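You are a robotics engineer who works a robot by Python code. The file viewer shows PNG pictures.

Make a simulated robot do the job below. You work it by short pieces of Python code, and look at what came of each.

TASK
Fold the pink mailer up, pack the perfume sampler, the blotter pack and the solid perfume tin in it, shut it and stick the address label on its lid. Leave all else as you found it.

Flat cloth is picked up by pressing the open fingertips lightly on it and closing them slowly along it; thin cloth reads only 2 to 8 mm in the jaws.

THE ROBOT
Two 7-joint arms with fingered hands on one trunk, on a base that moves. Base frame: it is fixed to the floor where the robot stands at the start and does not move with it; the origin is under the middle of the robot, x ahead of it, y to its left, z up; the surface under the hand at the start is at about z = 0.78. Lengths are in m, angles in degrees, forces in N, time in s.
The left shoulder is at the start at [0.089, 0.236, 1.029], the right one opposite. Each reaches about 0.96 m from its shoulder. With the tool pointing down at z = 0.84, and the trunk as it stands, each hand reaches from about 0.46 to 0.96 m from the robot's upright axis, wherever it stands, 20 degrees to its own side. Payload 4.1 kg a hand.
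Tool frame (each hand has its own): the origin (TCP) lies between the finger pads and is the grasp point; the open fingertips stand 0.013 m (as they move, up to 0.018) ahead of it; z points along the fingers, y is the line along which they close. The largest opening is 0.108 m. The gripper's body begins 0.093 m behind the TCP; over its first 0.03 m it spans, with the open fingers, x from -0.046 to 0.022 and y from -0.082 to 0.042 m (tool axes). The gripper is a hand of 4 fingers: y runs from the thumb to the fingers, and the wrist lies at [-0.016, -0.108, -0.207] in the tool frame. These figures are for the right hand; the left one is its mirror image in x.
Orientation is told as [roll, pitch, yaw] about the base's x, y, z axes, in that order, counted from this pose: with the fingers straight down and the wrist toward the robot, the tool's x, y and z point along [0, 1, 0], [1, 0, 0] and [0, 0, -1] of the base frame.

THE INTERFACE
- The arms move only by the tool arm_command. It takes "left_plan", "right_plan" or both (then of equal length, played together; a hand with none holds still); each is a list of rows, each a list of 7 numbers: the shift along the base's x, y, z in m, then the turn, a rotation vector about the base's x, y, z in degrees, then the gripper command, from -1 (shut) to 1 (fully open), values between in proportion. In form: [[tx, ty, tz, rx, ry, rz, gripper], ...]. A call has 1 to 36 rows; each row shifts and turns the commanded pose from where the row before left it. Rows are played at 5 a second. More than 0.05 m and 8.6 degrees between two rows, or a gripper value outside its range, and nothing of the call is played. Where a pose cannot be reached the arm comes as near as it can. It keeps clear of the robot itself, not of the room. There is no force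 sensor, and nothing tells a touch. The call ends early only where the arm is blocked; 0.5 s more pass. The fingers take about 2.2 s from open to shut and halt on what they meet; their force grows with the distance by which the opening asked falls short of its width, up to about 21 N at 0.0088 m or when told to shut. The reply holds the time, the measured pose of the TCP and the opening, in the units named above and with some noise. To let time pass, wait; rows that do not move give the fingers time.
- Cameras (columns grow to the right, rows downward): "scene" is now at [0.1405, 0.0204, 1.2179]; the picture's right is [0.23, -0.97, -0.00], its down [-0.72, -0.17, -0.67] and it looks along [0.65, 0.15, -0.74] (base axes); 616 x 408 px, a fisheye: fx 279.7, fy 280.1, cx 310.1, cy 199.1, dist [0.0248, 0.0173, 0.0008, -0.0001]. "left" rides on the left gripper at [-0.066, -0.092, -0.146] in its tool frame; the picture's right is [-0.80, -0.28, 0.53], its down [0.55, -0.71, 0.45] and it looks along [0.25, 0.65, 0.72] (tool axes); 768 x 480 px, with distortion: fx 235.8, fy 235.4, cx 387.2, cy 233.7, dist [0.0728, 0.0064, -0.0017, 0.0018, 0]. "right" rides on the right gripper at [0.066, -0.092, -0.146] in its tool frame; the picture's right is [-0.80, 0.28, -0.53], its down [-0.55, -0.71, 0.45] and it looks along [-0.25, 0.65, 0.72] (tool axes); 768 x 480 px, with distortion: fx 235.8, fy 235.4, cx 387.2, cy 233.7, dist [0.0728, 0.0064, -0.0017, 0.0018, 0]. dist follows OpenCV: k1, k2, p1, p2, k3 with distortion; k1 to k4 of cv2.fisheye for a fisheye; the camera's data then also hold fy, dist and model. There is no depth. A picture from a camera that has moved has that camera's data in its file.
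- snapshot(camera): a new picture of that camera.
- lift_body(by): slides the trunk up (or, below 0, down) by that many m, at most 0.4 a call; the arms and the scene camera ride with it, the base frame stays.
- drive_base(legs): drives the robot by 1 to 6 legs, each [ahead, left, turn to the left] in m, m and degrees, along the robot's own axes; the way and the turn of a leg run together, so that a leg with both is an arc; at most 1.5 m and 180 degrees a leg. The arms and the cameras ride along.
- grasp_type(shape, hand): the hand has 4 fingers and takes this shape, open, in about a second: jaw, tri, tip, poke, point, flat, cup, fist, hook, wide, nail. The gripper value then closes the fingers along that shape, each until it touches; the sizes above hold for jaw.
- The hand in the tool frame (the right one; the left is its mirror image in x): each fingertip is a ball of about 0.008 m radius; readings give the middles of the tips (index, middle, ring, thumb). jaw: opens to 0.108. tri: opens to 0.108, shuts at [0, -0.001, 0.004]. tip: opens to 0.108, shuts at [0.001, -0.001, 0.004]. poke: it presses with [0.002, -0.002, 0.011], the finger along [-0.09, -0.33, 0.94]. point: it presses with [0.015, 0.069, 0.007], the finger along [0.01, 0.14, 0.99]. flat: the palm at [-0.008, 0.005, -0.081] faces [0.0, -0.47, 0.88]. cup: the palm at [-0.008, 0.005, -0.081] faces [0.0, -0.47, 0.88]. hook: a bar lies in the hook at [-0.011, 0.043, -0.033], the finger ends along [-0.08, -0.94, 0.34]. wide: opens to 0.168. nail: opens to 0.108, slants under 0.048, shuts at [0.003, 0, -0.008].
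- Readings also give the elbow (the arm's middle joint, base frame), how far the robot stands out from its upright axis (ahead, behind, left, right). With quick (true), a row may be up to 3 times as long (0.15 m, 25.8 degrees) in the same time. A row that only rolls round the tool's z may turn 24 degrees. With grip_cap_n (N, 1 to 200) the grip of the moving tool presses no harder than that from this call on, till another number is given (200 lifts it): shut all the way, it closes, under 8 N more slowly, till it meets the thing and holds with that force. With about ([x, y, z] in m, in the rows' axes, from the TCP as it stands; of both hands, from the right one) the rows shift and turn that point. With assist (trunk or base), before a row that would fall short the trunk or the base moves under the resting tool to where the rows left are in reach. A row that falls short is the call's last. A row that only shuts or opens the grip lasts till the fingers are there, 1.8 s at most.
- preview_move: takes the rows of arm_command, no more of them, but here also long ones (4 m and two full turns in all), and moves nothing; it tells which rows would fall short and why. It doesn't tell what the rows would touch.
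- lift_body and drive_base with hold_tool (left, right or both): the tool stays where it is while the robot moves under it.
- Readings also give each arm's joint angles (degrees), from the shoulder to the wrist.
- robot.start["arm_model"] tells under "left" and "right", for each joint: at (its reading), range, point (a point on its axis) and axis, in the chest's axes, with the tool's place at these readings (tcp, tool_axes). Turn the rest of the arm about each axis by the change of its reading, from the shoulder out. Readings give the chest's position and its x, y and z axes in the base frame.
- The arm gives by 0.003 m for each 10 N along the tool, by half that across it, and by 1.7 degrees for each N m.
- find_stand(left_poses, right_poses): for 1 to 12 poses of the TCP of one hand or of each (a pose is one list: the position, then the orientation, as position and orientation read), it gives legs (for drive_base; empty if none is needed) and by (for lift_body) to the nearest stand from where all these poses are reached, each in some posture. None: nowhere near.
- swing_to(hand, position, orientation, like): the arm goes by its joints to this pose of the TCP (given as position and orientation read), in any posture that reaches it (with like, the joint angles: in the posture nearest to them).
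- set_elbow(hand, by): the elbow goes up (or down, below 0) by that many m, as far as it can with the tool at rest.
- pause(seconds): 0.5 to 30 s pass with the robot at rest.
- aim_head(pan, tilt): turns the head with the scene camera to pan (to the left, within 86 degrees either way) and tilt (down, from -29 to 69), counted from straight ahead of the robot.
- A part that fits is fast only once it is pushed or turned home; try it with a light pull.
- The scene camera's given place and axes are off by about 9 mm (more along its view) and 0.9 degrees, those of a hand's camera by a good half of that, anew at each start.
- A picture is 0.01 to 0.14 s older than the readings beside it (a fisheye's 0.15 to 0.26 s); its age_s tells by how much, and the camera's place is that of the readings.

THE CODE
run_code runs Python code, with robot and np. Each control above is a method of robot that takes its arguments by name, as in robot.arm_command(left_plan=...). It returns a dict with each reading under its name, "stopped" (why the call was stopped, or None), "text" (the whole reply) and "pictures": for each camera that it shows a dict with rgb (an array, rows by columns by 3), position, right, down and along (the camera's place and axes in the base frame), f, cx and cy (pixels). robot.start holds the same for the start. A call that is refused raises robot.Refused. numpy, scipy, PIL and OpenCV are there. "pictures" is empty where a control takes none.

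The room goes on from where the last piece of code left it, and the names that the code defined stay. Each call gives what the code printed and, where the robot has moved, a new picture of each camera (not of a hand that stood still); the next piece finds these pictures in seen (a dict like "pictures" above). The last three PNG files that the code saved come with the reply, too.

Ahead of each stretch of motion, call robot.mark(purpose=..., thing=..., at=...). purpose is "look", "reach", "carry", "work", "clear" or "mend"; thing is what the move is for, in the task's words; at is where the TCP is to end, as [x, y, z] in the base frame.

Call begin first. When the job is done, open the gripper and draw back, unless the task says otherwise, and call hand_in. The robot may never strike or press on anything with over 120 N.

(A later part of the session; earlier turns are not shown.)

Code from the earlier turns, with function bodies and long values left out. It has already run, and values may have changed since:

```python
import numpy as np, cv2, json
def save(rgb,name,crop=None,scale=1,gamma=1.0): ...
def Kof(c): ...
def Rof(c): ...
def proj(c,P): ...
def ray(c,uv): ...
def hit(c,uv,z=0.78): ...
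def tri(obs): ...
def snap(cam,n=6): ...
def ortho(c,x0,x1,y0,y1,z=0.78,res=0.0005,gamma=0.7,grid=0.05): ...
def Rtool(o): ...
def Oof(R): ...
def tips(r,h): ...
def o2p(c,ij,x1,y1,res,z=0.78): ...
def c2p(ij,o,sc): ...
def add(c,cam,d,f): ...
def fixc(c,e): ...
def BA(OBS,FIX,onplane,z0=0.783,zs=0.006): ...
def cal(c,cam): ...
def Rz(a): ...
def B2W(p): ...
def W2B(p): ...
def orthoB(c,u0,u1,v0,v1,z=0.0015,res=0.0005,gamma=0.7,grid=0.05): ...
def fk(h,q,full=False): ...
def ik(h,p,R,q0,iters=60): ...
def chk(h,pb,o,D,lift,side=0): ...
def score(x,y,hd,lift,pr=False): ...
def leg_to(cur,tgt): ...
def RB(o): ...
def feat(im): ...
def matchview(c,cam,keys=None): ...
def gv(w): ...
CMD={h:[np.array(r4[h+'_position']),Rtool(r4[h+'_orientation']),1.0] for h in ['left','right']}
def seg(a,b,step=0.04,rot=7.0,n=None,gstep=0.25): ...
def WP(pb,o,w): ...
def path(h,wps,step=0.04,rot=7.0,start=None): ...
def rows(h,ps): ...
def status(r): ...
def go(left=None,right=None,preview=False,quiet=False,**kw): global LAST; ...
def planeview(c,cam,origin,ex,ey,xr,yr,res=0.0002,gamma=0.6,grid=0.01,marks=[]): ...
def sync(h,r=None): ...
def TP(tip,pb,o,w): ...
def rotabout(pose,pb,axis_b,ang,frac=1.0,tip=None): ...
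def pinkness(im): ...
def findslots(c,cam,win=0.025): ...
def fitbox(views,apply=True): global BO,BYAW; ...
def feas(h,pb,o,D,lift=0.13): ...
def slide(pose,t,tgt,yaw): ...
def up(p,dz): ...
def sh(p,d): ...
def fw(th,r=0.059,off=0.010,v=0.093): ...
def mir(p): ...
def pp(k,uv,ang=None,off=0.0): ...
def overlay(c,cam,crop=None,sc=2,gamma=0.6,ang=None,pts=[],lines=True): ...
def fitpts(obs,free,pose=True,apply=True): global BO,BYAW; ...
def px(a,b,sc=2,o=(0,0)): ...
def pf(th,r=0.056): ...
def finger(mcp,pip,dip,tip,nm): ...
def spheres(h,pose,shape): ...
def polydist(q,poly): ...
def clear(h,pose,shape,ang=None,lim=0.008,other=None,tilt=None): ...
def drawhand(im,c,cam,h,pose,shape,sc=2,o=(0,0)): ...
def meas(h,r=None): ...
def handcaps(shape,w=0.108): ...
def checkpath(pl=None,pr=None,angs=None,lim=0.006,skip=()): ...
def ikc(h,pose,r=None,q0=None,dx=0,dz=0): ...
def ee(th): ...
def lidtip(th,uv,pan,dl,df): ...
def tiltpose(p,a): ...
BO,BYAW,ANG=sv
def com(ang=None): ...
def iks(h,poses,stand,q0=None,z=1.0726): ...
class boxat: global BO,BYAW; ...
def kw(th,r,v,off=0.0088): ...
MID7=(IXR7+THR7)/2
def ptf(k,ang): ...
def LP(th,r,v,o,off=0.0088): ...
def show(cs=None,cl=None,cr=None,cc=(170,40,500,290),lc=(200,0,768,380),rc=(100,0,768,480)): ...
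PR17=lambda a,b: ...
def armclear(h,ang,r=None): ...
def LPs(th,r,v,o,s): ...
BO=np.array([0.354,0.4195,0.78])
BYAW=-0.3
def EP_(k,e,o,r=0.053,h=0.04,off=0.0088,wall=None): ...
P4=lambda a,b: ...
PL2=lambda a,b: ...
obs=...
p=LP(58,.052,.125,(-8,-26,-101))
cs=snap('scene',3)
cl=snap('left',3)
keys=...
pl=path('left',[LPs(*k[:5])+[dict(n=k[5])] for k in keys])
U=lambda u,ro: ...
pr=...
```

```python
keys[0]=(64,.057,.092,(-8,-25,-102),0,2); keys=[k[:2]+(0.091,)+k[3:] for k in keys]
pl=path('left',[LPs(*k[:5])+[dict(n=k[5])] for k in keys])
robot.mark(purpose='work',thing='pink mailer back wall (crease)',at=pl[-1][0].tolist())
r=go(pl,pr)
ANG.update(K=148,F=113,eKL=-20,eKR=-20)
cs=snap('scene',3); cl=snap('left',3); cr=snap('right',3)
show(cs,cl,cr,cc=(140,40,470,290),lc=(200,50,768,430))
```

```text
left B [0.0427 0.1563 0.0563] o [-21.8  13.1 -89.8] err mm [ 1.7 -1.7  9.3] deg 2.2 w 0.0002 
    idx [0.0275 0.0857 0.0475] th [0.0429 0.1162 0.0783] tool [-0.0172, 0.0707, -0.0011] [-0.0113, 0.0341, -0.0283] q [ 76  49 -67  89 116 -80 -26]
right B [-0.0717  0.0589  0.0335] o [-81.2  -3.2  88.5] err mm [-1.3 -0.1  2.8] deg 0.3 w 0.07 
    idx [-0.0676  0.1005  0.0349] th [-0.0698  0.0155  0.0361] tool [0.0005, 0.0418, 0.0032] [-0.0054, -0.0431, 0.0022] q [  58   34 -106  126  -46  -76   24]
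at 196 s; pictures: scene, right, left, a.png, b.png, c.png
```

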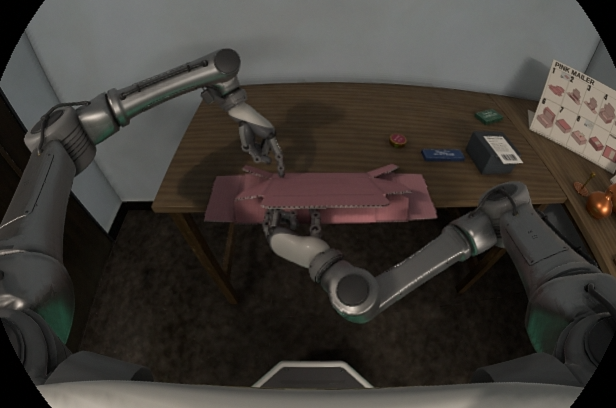

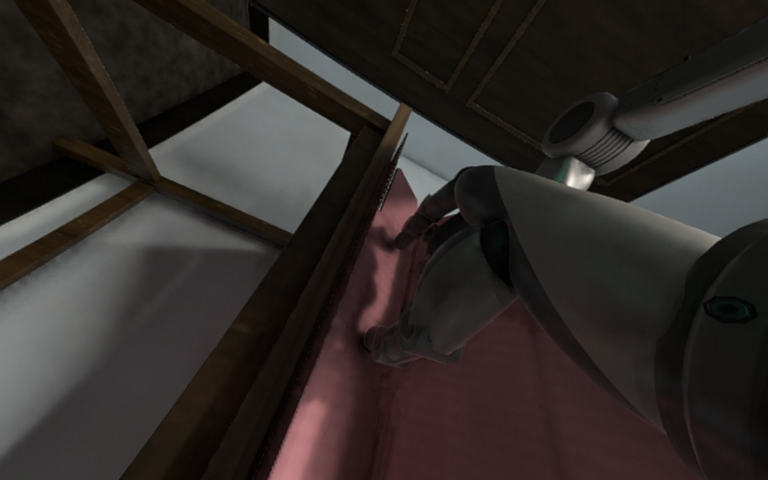

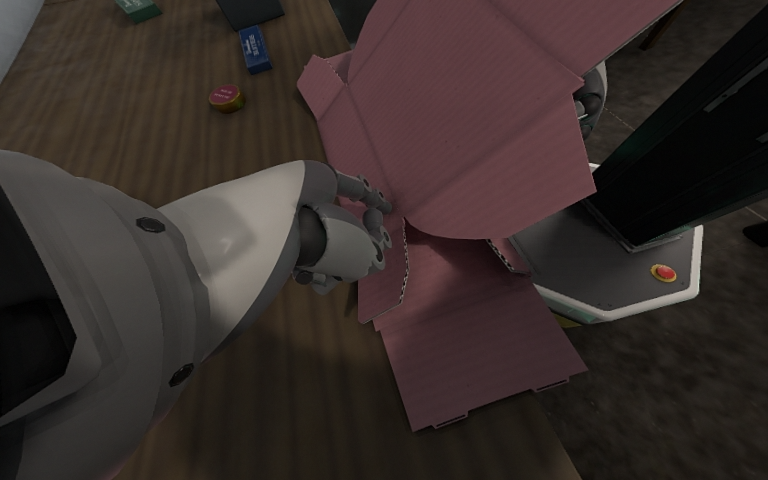

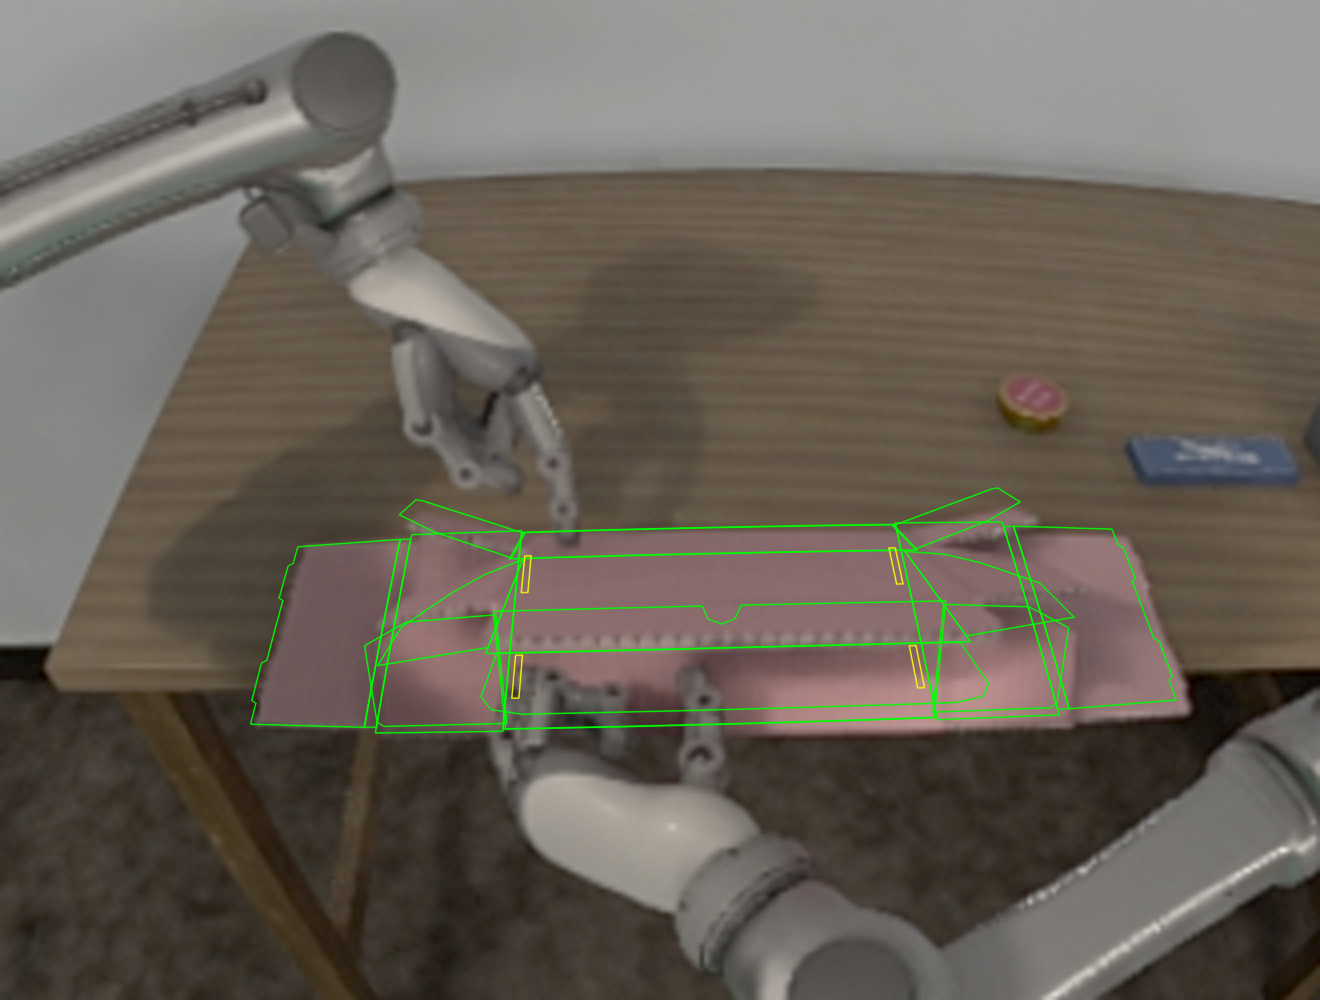

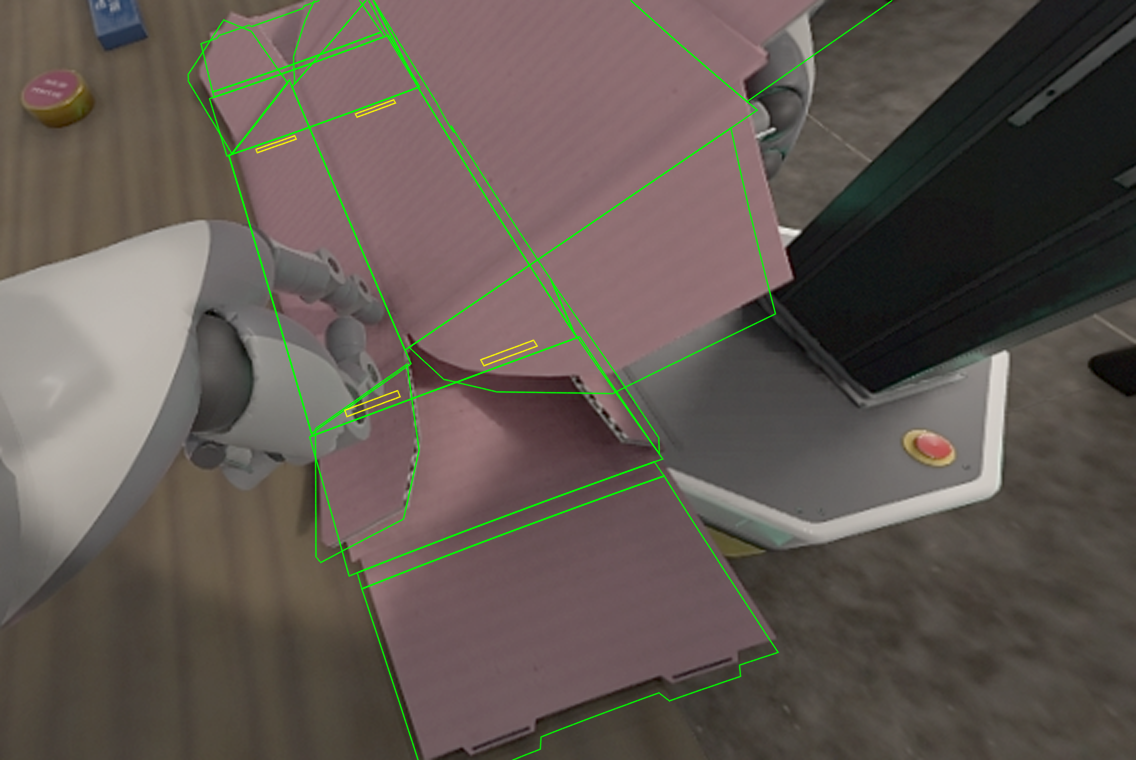

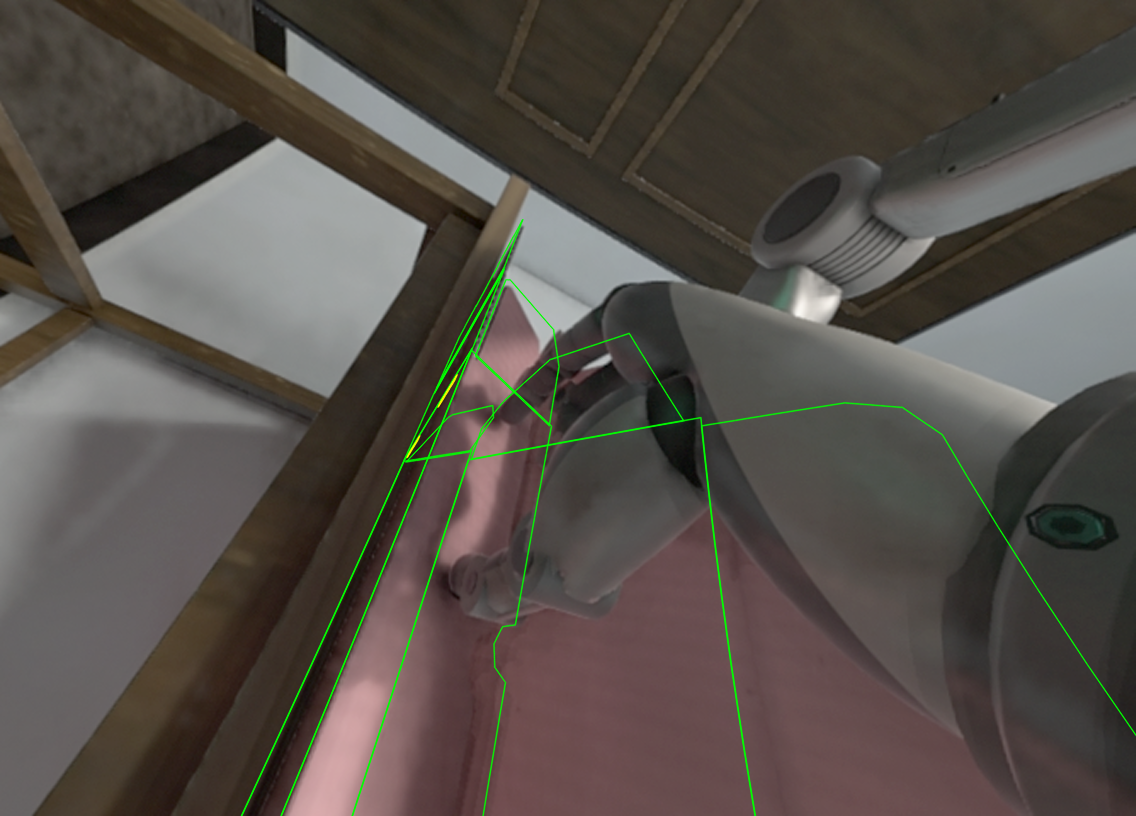

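```python
P4=lambda a,b:px(a,b,4,(140,40)); PL2=lambda a,b:px(a,b,2,(200,50))
obs=[(cs,'scene','iL',(-0.071,0.2675),P4(256,727)),(cs,'scene','iR',(-0.071,-0.2675),P4(1191,713)),(cs,'scene','iR',(0.071,-0.2675),P4(1127,537)),(cs,'scene','fR',(0.267,-0.1715),P4(1090,590)),
(cl,'left','fL',(0.267,0.1715),PL2(794,279)),(cl,'left','lid',(0.2965,0.11),PL2(768,62)),(cl,'left','eKL',(0.13,0.1895),PL2(403,507)),(cl,'left','eKL',(0.0815,0.188),PL2(325,545)),(cl,'left','oL',(0.078,0.1915),PL2(354,560)),(cl,'left','eFL',(-0.13,0.1895),PL2(625,440)),(cl,'left','iL',(-0.071,0.2675),PL2(775,641)),(cl,'left','iL',(0.071,0.2675),PL2(428,762))]
fitpts(obs,['K','eKL','fL','lid','F'])
print(BO,BYAW); status(r)
robot.mark(purpose='work',thing='pink mailer back wall (hold the crease)',at=CMD['left'][0].tolist())
r=robot.pause(seconds=8); LAST=r; status(r)
cl2=snap('left',3); show(None,cl2,None,lc=(200,50,768,430))
```

```text
shift mm [-6.6 -4.4] turn -0.8 {'K': np.float64(143.4), 'eKL': np.float64(-17.7), 'fL': np.float64(5.8), 'lid': np.float64(2.6), 'F': np.float64(127.9)} res [-0.4  0.2 -1.3  0.2 -0.9  0.7 -0.8  2.2 -1.1 -0.3 -0.2 -0.8  0.  -0.1 -0.1  0.6 -0.5  0.1  0.3  0.6  1.3 -0.8 -0.6 -0. ]
[0.3442 0.4162 0.78  ] -0.2701400885735947
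left B [0.0471 0.1614 0.0563] o [-21.8  13.1 -88.9] err mm [ 1.8 -1.6  9.3] deg 2.2 w 0.0002 
    idx [0.0328 0.0905 0.0475] th [0.0478 0.1212 0.0783] tool [-0.0172, 0.0707, -0.0011] [-0.0113, 0.0341, -0.0283] q [ 76  49 -67  89 116 -80 -26]
right B [-0.066   0.0622  0.0335] o [-81.2  -3.2  89.4] err mm [-1.3 -0.1  2.8] deg 0.3 w 0.07 
    idx [-0.0624  0.104   0.0349] th [-0.0634  0.0189  0.0361] tool [0.0005, 0.0418, 0.0032] [-0.0054, -0.0431, 0.0022] q [  58   34 -106  126  -46  -76   24]
left B [0.0447 0.1622 0.052 ] o [-21.7  14.3 -89.8] err mm [-0.6 -0.8  5. ] deg 0.8 w 0.1039 
    idx [0.031  0.0947 0.0419] th [0.0448 0.1217 0.0731] tool [-0.0154, 0.0679, -0.0013] [-0.0113, 0.0341, -0.0283] q [ 76  49 -68  90 116 -81 -26]
right B [-0.0654  0.062   0.0321] o [-81.1  -3.2  89.4] err mm [-0.7 -0.3  1.4] deg 0.2 w 0.07 
    idx [-0.0618  0.1038  0.0334] th [-0.0624  0.0189  0.0339] tool [0.0005, 0.0418, 0.0032] [-0.0047, -0.0429, 0.0027] q [  58   34 -106  126  -46  -76   24]
at 204 s; pictures: scene, left, b.png
```

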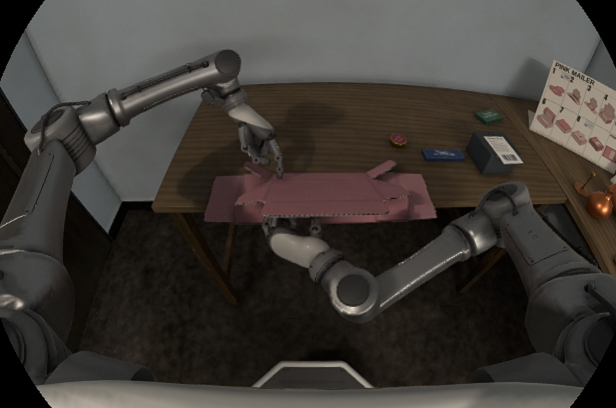

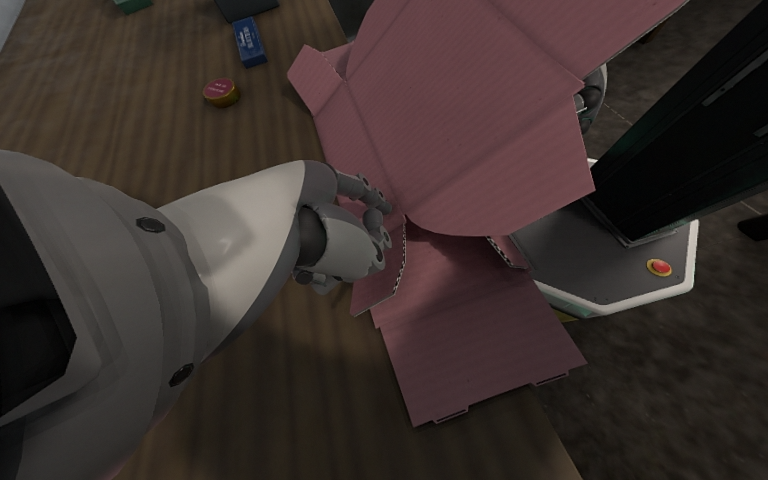

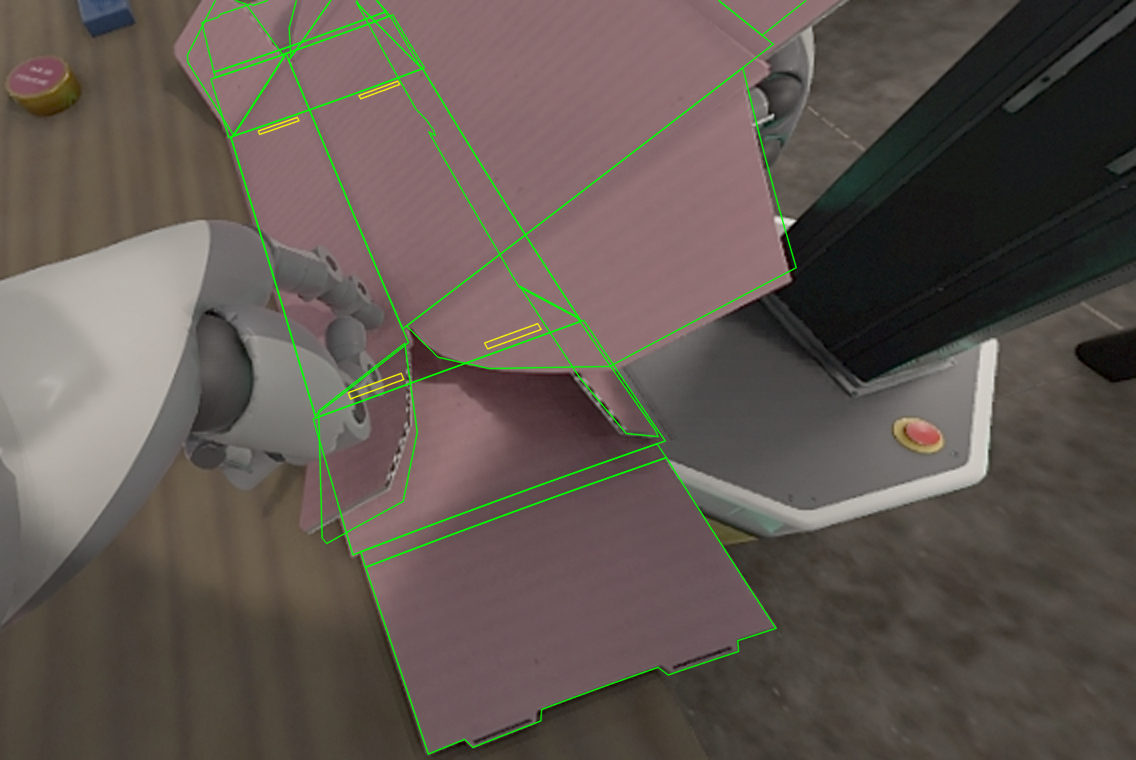

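```python
BO=np.array([0.352,0.4162,0.78]); BYAW=-0.2
keys=[(140,.06,.094,(-20,9,-92),-.006,2),(120,.06,.094,(-16,-2,-95),-.004,2),(98,.059,.094,(-12,-13,-98),-.002,2),(80,.057,.096,(-9,-21,-100),0,2),(66,.054,.11,(-8,-25,-101),0,2)]
pl=path('left',[LPs(*k[:5])+[dict(n=k[5])] for k in keys])
pr=path('right',[U(-0.071,-79)+[dict(n=2)],U(-0.077,-74)+[dict(n=2)],U(-0.087,-68)+[dict(n=2)],U(-0.094,-64)+[dict(n=2)],U(-0.101,-60)+[dict(n=2)]])
robot.mark(purpose='clear',thing='pink mailer back wall',at=pl[-1][0].tolist())
r=go(pl,pr)
ANG.update(K=80,F=84,eKL=-8,eKR=-8,lid=3,fL=10)
cs=snap('scene',3); cl=snap('left',3)
show(cs,cl,None,cc=(140,10,470,260))
```

```text
left B [0.1304 0.1658 0.0167] o [  -7.9  -25.  -100.9] err mm [-1.8 -0.9  1.1] deg 0.2 w 0.0 
    idx [0.1057 0.1102 0.0475] th [0.1198 0.1491 0.0579] tool [-0.014, 0.0667, -0.001] [-0.0113, 0.0341, -0.0283] q [ 65  38 -47  53 129 -88 -77]
right B [-0.1059  0.0581  0.0325] o [-60.2  -2.9  88.2] err mm [-0.9 -0.7  0.4] deg 0.4 w 0.0699 
    idx [-0.1024  0.1008  0.0336] th [-0.1026  0.015   0.0331] tool [-0.0001, 0.0428, 0.0024] [-0.0047, -0.0429, 0.0027] q [  60   36 -101  139  -22  -77   24]
at 207 s; pictures: scene, right, left, a.png, b.png
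```

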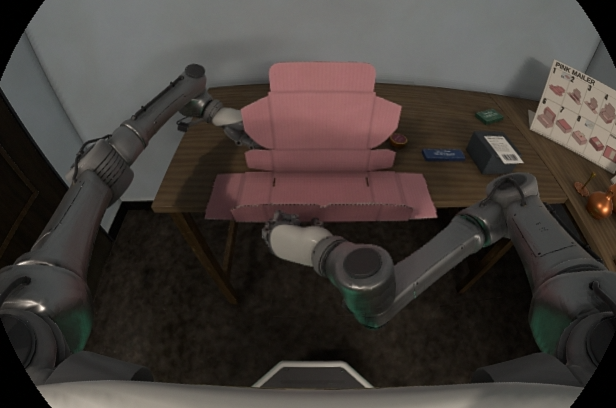

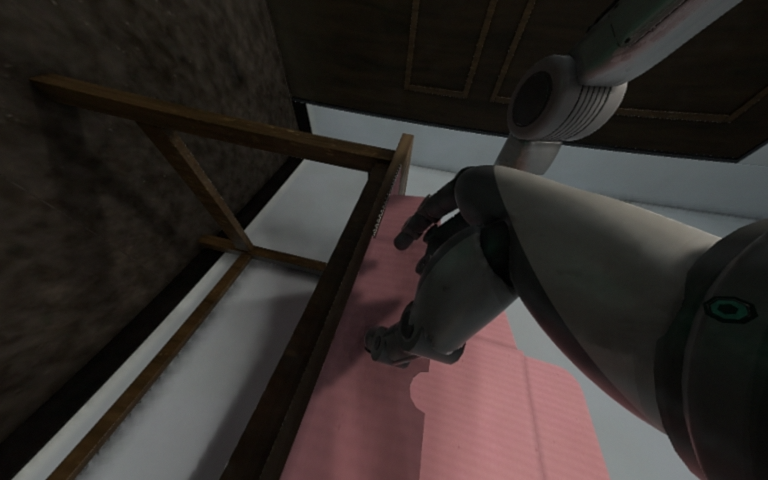

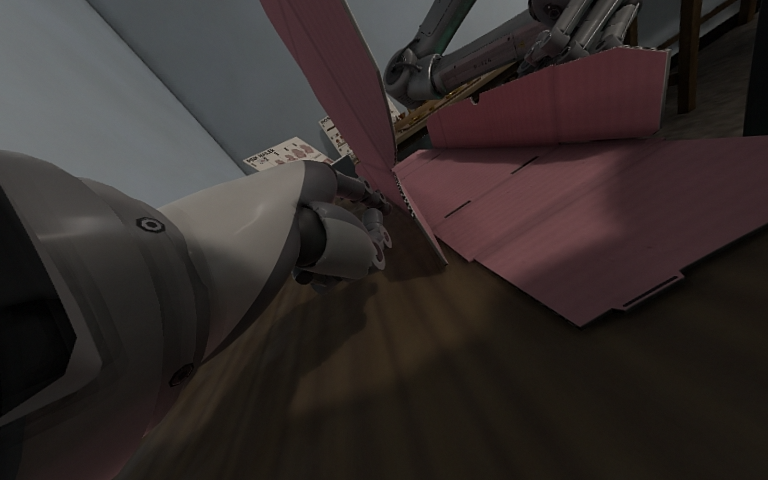

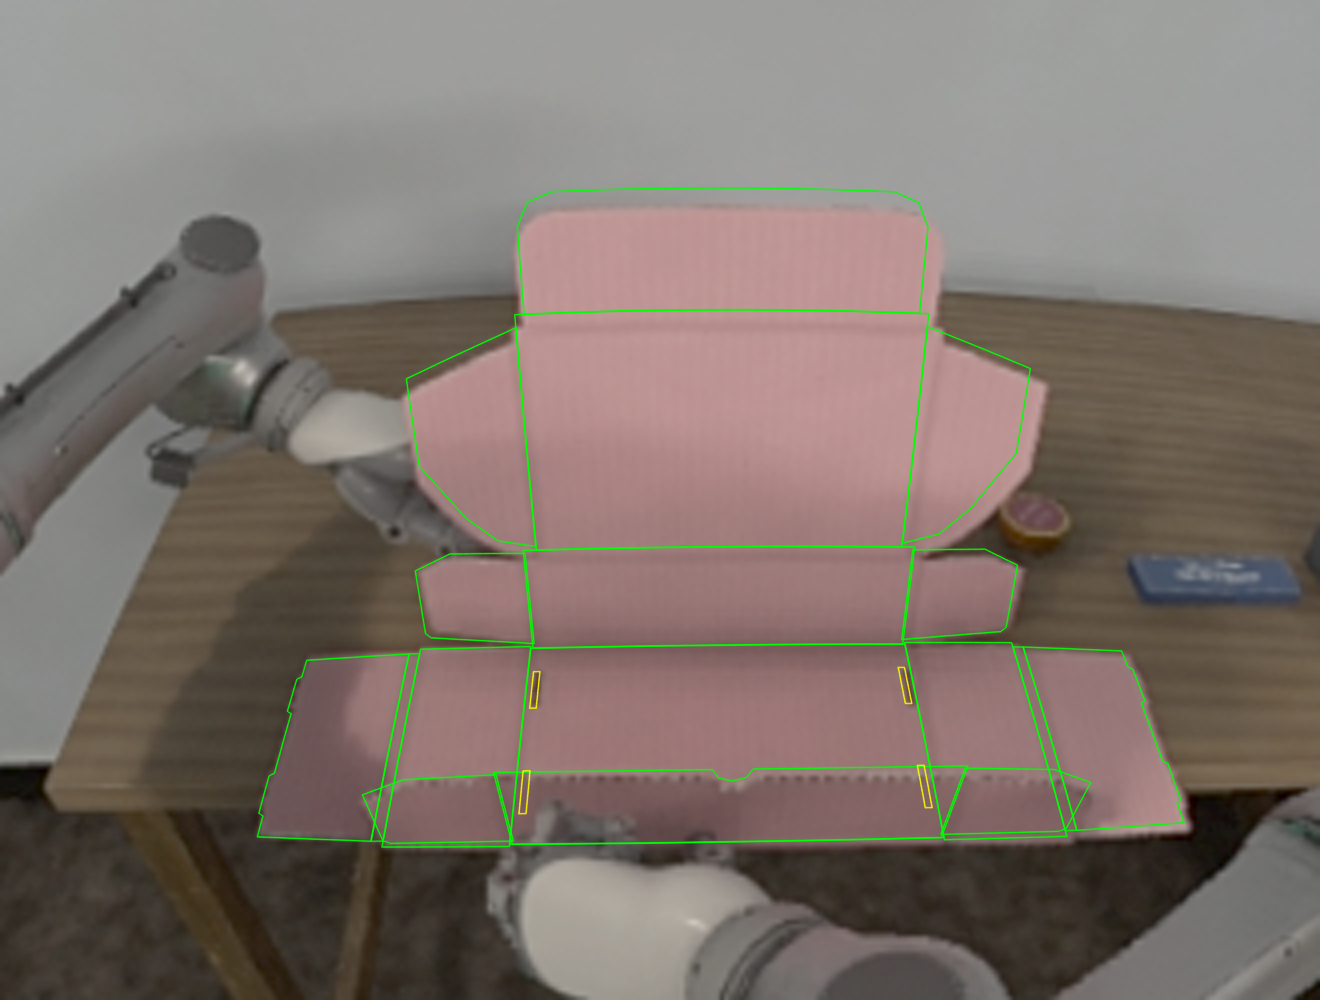

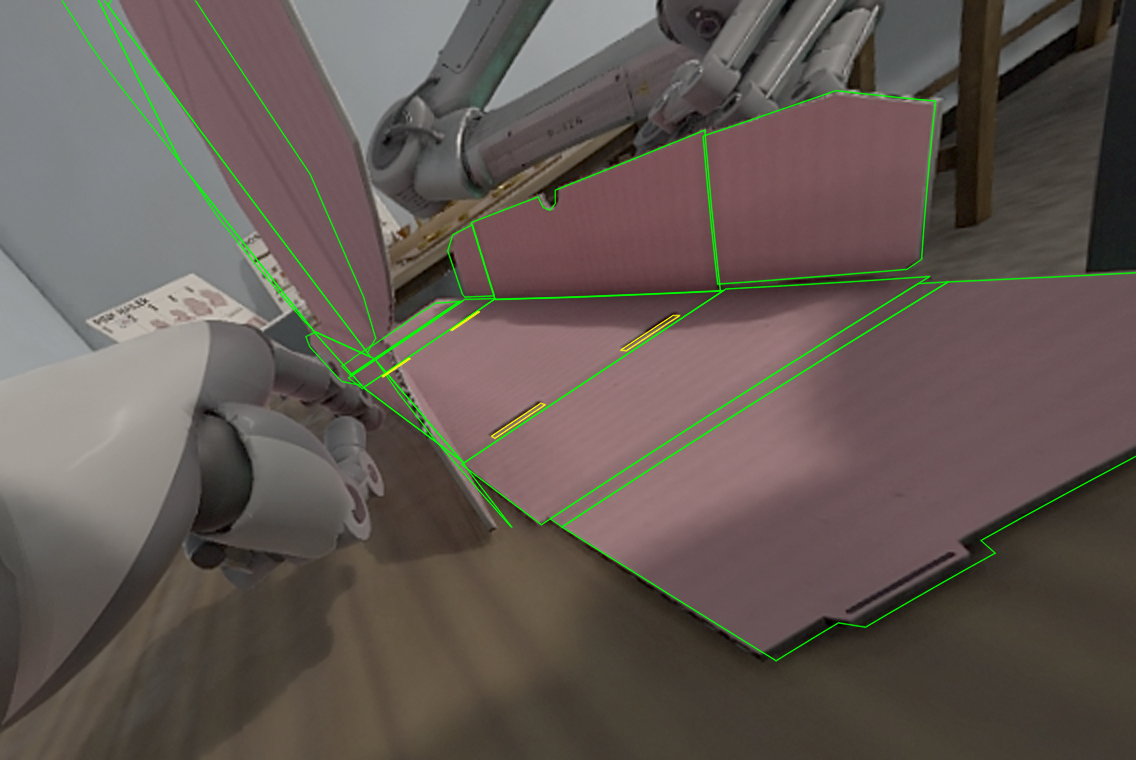

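```python
P4=lambda a,b:px(a,b,4,(140,10)); PL2=lambda a,b:px(a,b,2,(200,0))
obs=[(cs,'scene','iL',(-0.071,0.2675),P4(260,835)),(cs,'scene','iR',(-0.071,-0.2675),P4(1191,830)),(cs,'scene','fR',(0.267,-0.1715),P4(1047,386)),(cs,'scene','fL',(0.267,0.1715),P4(403,401)),(cs,'scene','lid',(0.2965,0.11),P4(514,328)),(cs,'scene','lid',(0.2965,-0.11),P4(942,328)),(cs,'scene','F',(-0.137,0),P4(733,789)),
(cl,'left','base',(-0.04,0.114),PL2(649,331)),(cl,'left','base',(0.04,0.114),PL2(517,418)),(cl,'left','eKL',(0.13,0.1895),PL2(427,428)),(cl,'left','eKL',(0.0815,0.188),PL2(494,529)),(cl,'left','eFL',(-0.13,0.1895),PL2(939,100)),(cl,'left','F',(-0.137,0),PL2(549,211)),(cl,'left','fL',(0.213,0.1715),PL2(355,140)),(cl,'left','iL',(0.071,0.2675),PL2(765,657))]
fitpts(obs,['K','eKL','fL','lid','F','eFL'])
print(BO,BYAW)
show(cs,cl,None,cc=(140,10,470,260))
```

```text
shift mm [-2.  -1.2] turn -0.5 {'K': np.float64(88.5), 'eKL': np.float64(-13.7), 'fL': np.float64(11.6), 'lid': np.float64(-1.7), 'F': np.float64(85.0), 'eFL': np.float64(-2.8)} res [-0.5  0.2 -1.1 -0.4 -0.7 -0.  -0.1 -1.2 -0.1  0.4 -0.3  0.7 -0.1 -1.8  0.2  0.3  0.2  0.3  2.2  2.  -1.1  0.2 -0.5 -0.9  0.7 -1.   0.1 -0.1 -0.6 -0.8]
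[0.35  0.415 0.78 ] -0.7382793280317981
at 207 s; pictures: a.png, b.png
```

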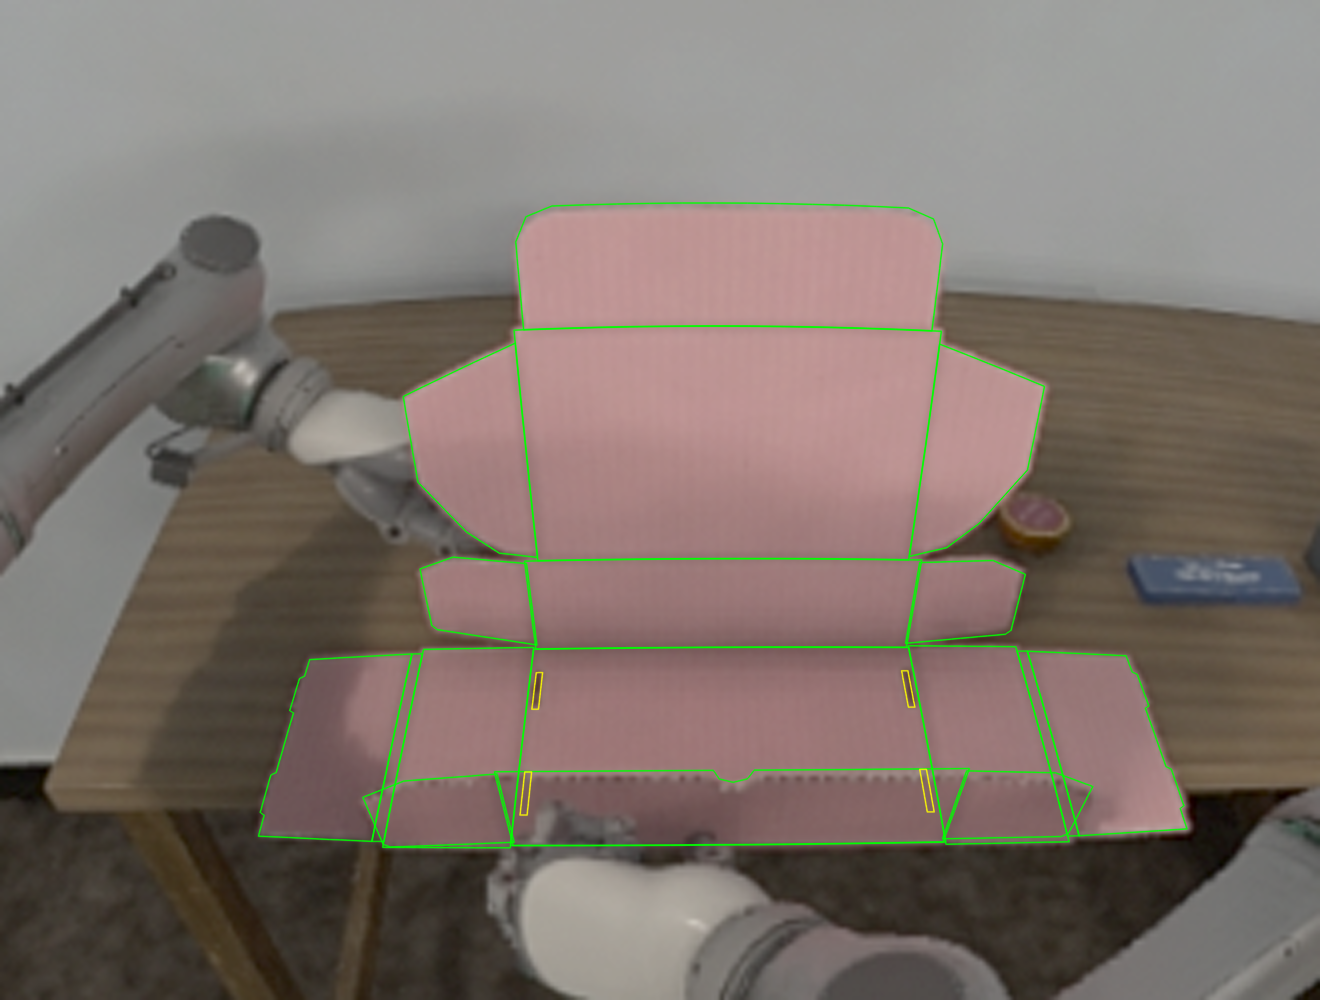

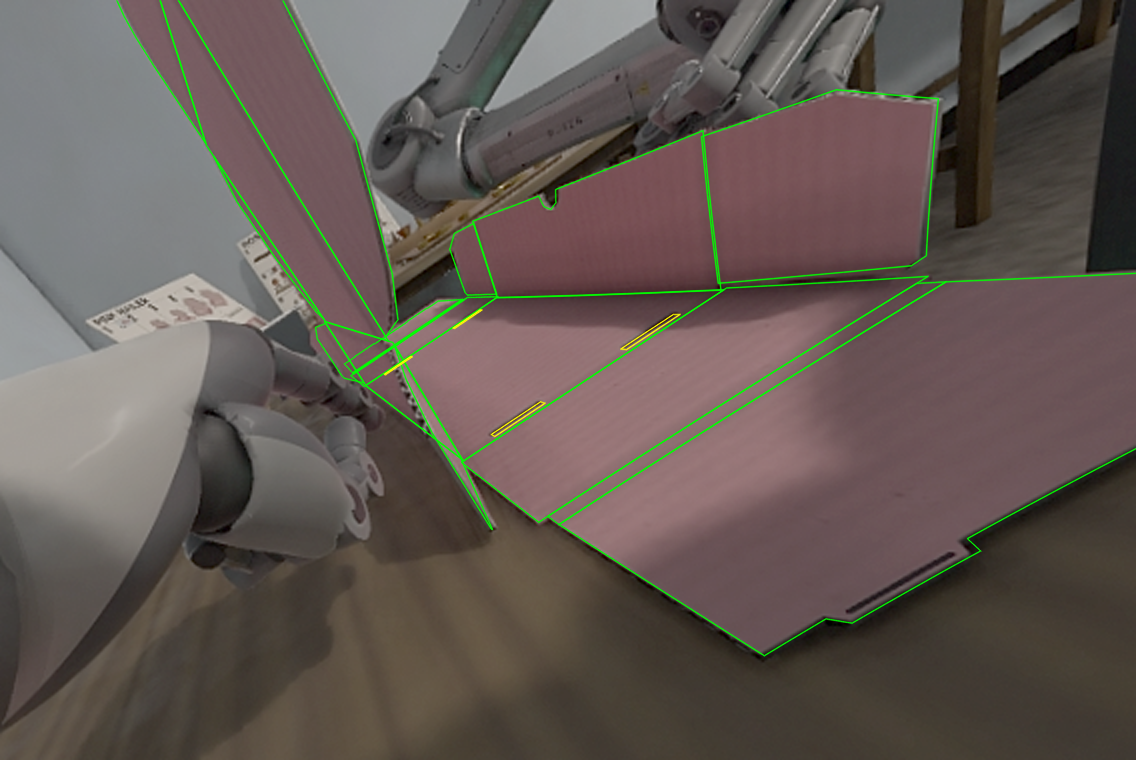

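```python
ANG['eKR']=-12; ANG['eFL']=-1
T2=TP(MID7,(-0.11,0.072,0.04),(-42,-2,89),.07); T3=TP(MID7,(-0.119,0.07,0.055),(-21,-1,88),.07); T4=TP(MID7,(-0.112,0.055,0.092),(-5,0,88),.07); T5=TP(MID7,(-0.06,0.015,0.097),(-5,0,88),.07)
T6=TP(MID7,(0.005,-0.028,0.035),(-10,0,87),.07); T7=TP(MID7,(0.008,-0.028,0.0035),(-10,0,87),.07)
pr=path('right',[T2,T3,T4,T5,T6,T7+[dict(n=3)]])
E0,_=EP_('eKL',-24,(-6,-27,-102))
pl=[CMD['left']]*8+path('left',[E0+[dict(n=5)]])
checkpath(pl,pr,lim=0.005)
rr=go(pl,pr,preview=True)
if 'every row' in rr['text']:
    robot.mark(purpose='reach',thing='pink mailer base and back left ear',at=T7[0].tolist())
    r=go(pl,pr)
    cs=snap('scene',3); cl=snap('left',3); cr=snap('right',3)
    show(cs,cl,cr,cc=(140,10,470,260))
```

```text
16 L {} R {'base:i3': 3, 'base:t2': 3, 'TABLE:i3': 5}
17 L {} R {'base:i3': -8, 'base:t2': -7, 'TABLE:i3': -6, 'TABLE:t2': -5, 'base:i2': 5}
18 rows; every row is in reach
left fingertips at the last pose, as now bent (base frame): [[0.458, 0.575, 0.82], [0.51, 0.659, 0.838], [0.527, 0.659, 0.841], [0.474, 0.615, 0.83]]
right fingertips at the last pose, as now bent (base frame): [[0.357, 0.431, 0.784], [0.354, 0.384, 0.839], [0.369, 0.379, 0.85], [0.355, 0.345, 0.786]]
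left B [0.132  0.2147 0.0084] o [  -6.   -26.9 -102.1] err mm [-1.7 -2.4  0.9] deg 0.1 w 0.0 
    idx [0.1063 0.1605 0.0408] th [0.1203 0.1997 0.05  ] tool [-0.014, 0.0667, -0.001] [-0.0113, 0.0341, -0.0283] q [ 65  39 -46  44 130 -95 -85]
right B [ 0.0036 -0.0259  0.0148] o [-10.1  -0.7  86.8] err mm [-1.1  1.2  8.8] deg 0.7 w 0.0703 
    idx [0.0067 0.0145 0.0114] th [ 0.0071 -0.069   0.0125] tool [-0.0002, 0.0405, 0.004] [-0.0055, -0.0428, 0.0028] q [ 76  56 -85 122  73 -37  -3]
at 212 s; pictures: scene, right, left, a.png, b.png, c.png
```

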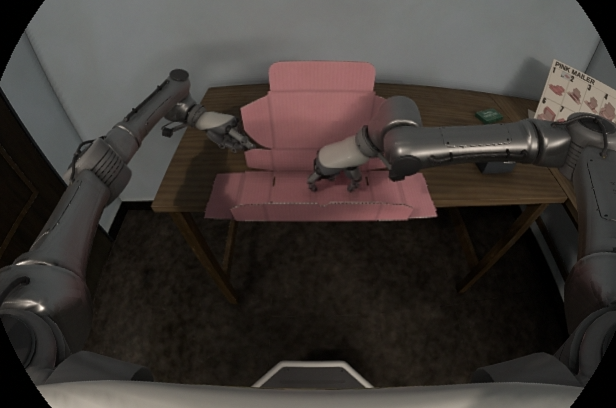

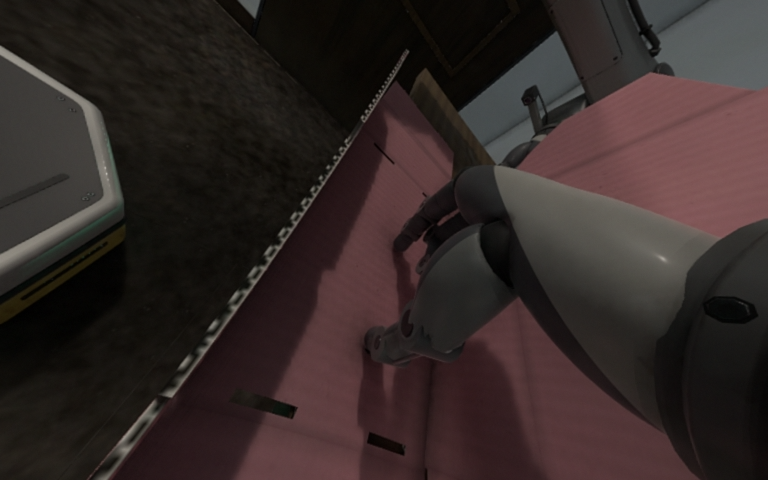

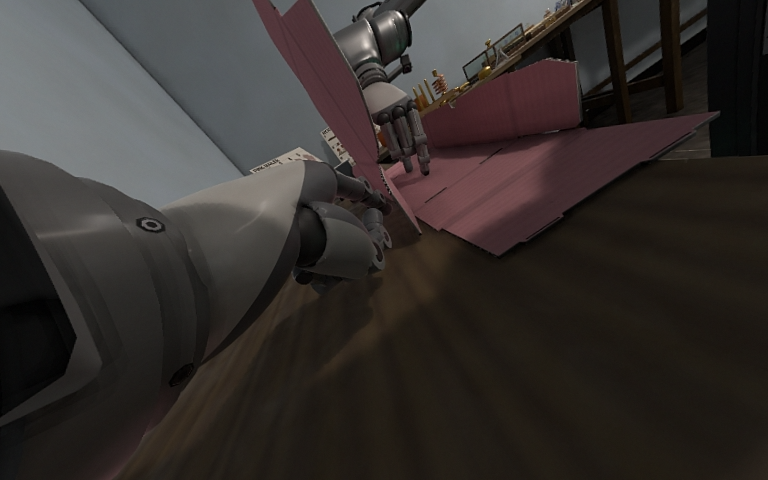

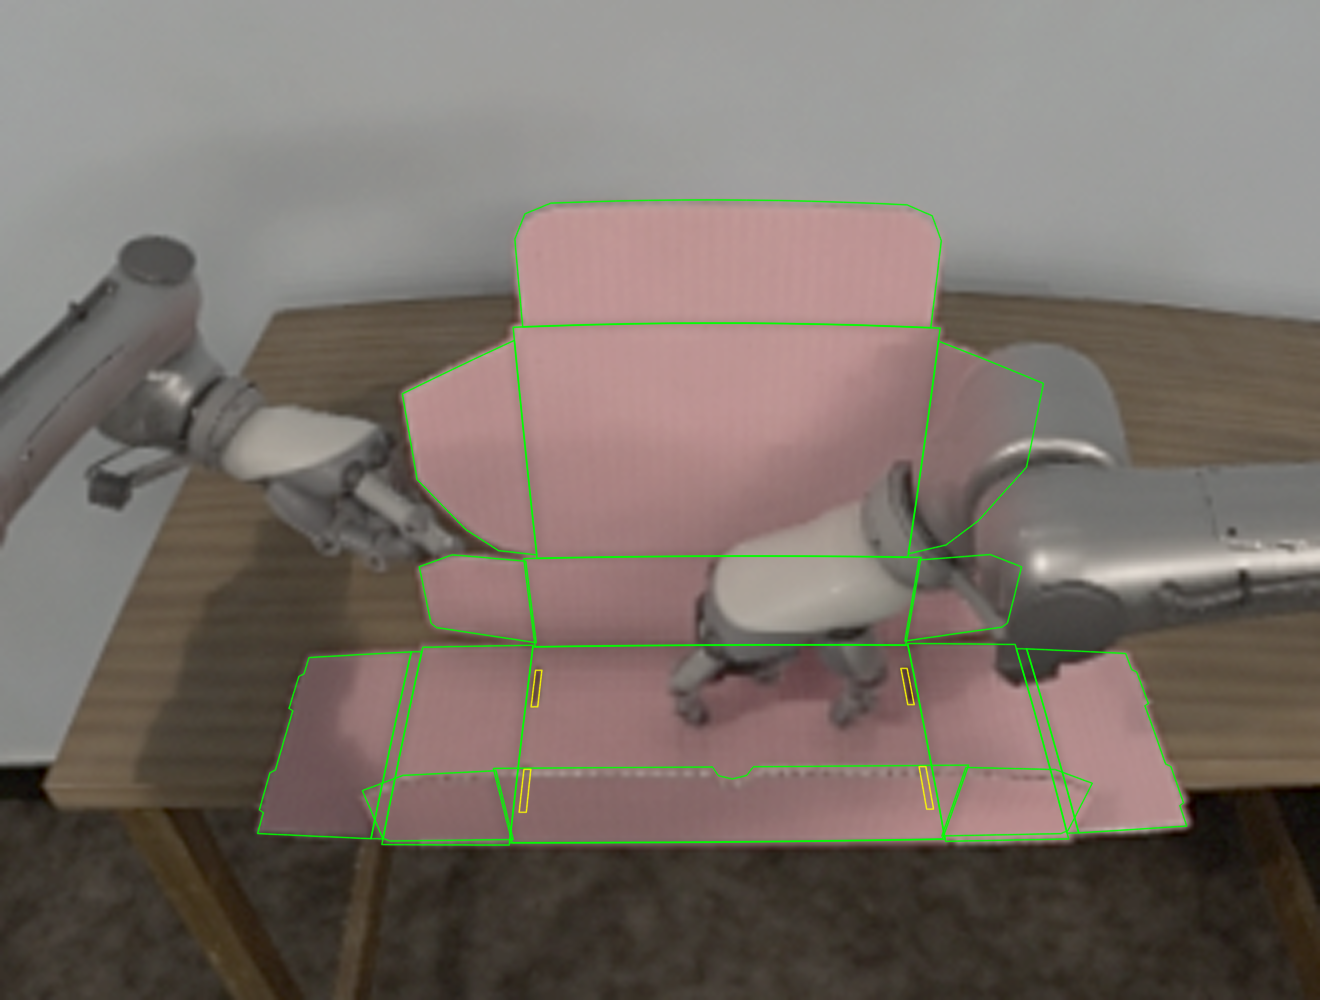

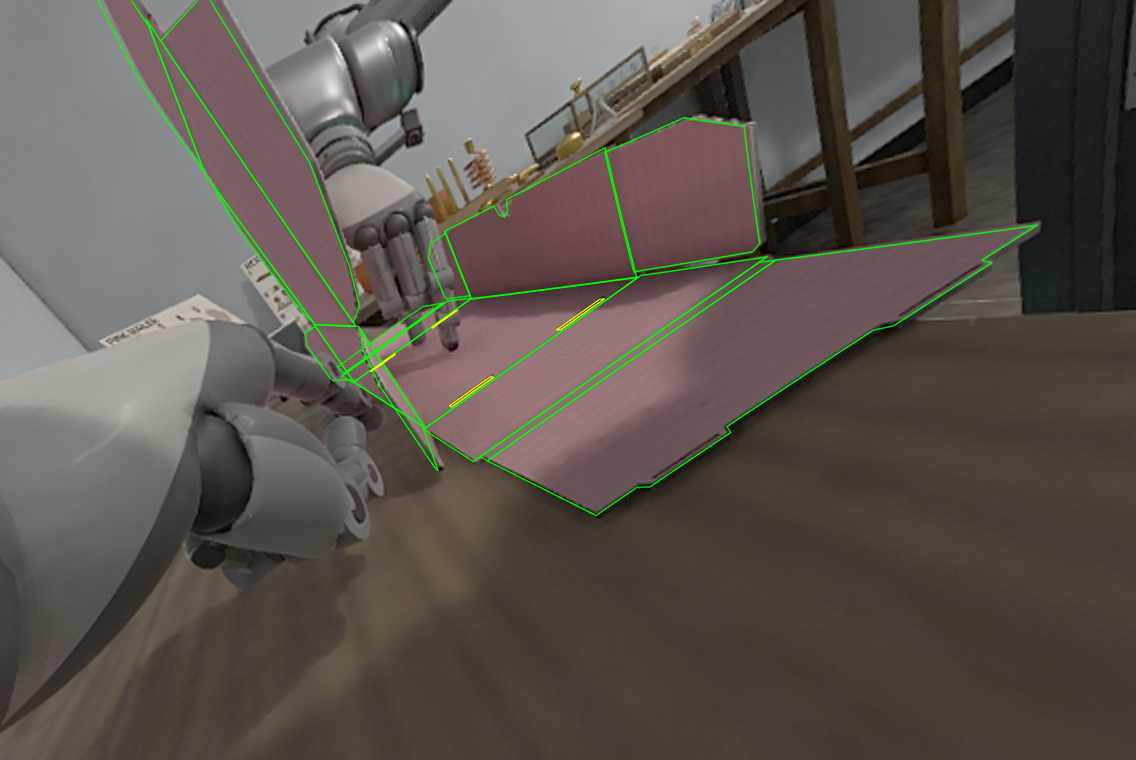

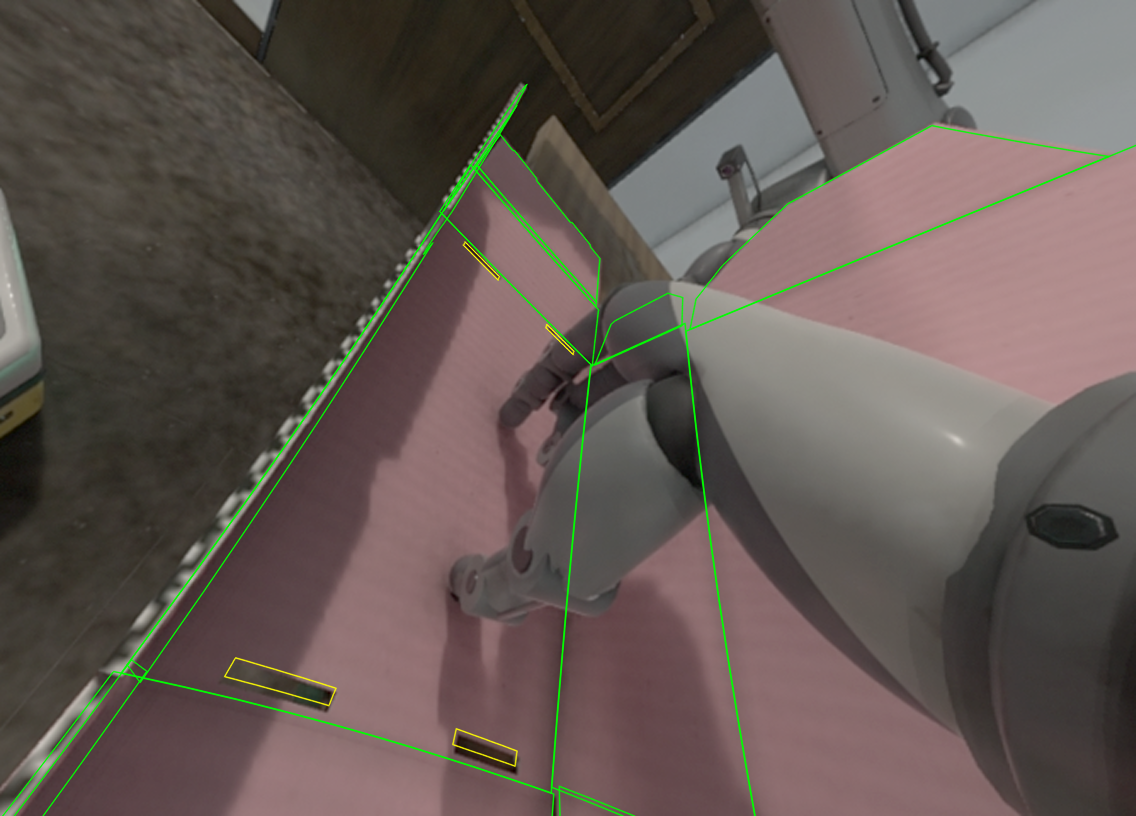

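```python
earK=[(0,(-5,-27,-99),90,2),(25,(-5,-27,-94),92,2),(50,(-3,-27,-86),92,2),(75,(-1,-27,-78),90,2),(100,(0,-27,-71),87,2),(122,(0,-27,-65),83,2),(140,(0,-27,-62),80,2)]
ps=[EP_('eKL',e,o,wall=w,r=0.052,h=0.038) for e,o,w,n in earK]
for (e,o,w,n),(p,an) in zip(earK,ps): print(e,clear('left',p,'point',an,0.012,other=('right',CMD['right'],'nail')))
pl=path('left',[p+[dict(n=k[3])] for (p,_),k in zip(ps,earK)])
robot.mark(purpose='work',thing='pink mailer back left ear (fold in)',at=pl[-1][0].tolist())
r=go(pl,None)
ANG.update(eKL=138,K=82)
cs=snap('scene',2); cl=snap('left',2); cr=snap('right',2)
show(cs,cl,cr,cc=(140,10,470,260))
```

```text
0 {'eKL:i3': 0, 'eKL:i2': 0, 'eKL:i1': 12}
25 {'eKL:i3': 0, 'eKL:i2': 3}
50 {'eKL:i3': 0, 'eKL:i2': 5}
75 {'eKL:i3': 0, 'eKL:i2': 5}
100 {'eKL:i3': 0, 'eKL:i2': 7}
122 {'eKL:i3': 0, 'eKL:i2': 8}
140 {'eKL:i3': 0, 'eKL:i2': 8}
left B [0.0261 0.1422 0.013 ] o [ -0.3 -26.9 -62. ] err mm [-2.1 -0.8 -1. ] deg 0.3 w 0.1038 
    idx [0.0415 0.0835 0.0441] th [0.0246 0.1214 0.0537] tool [-0.014, 0.0667, -0.001] [-0.0113, 0.0341, -0.0283] q [ 46  67 -66 123  58 -15  12]
right B [ 0.0039 -0.026   0.0147] o [-10.2  -0.9  86.9] err mm [-0.8  1.1  8.7] deg 0.9 w 0.0707 
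    idx [0.0068 0.0168 0.012 ] th [ 0.0055 -0.0697  0.0124] tool [0.0, 0.0429, 0.0034] [-0.0036, -0.0435, 0.0023] q [ 76  56 -85 122  72 -37  -3]
at 216 s; pictures: scene, left, a.png, b.png, c.png
```

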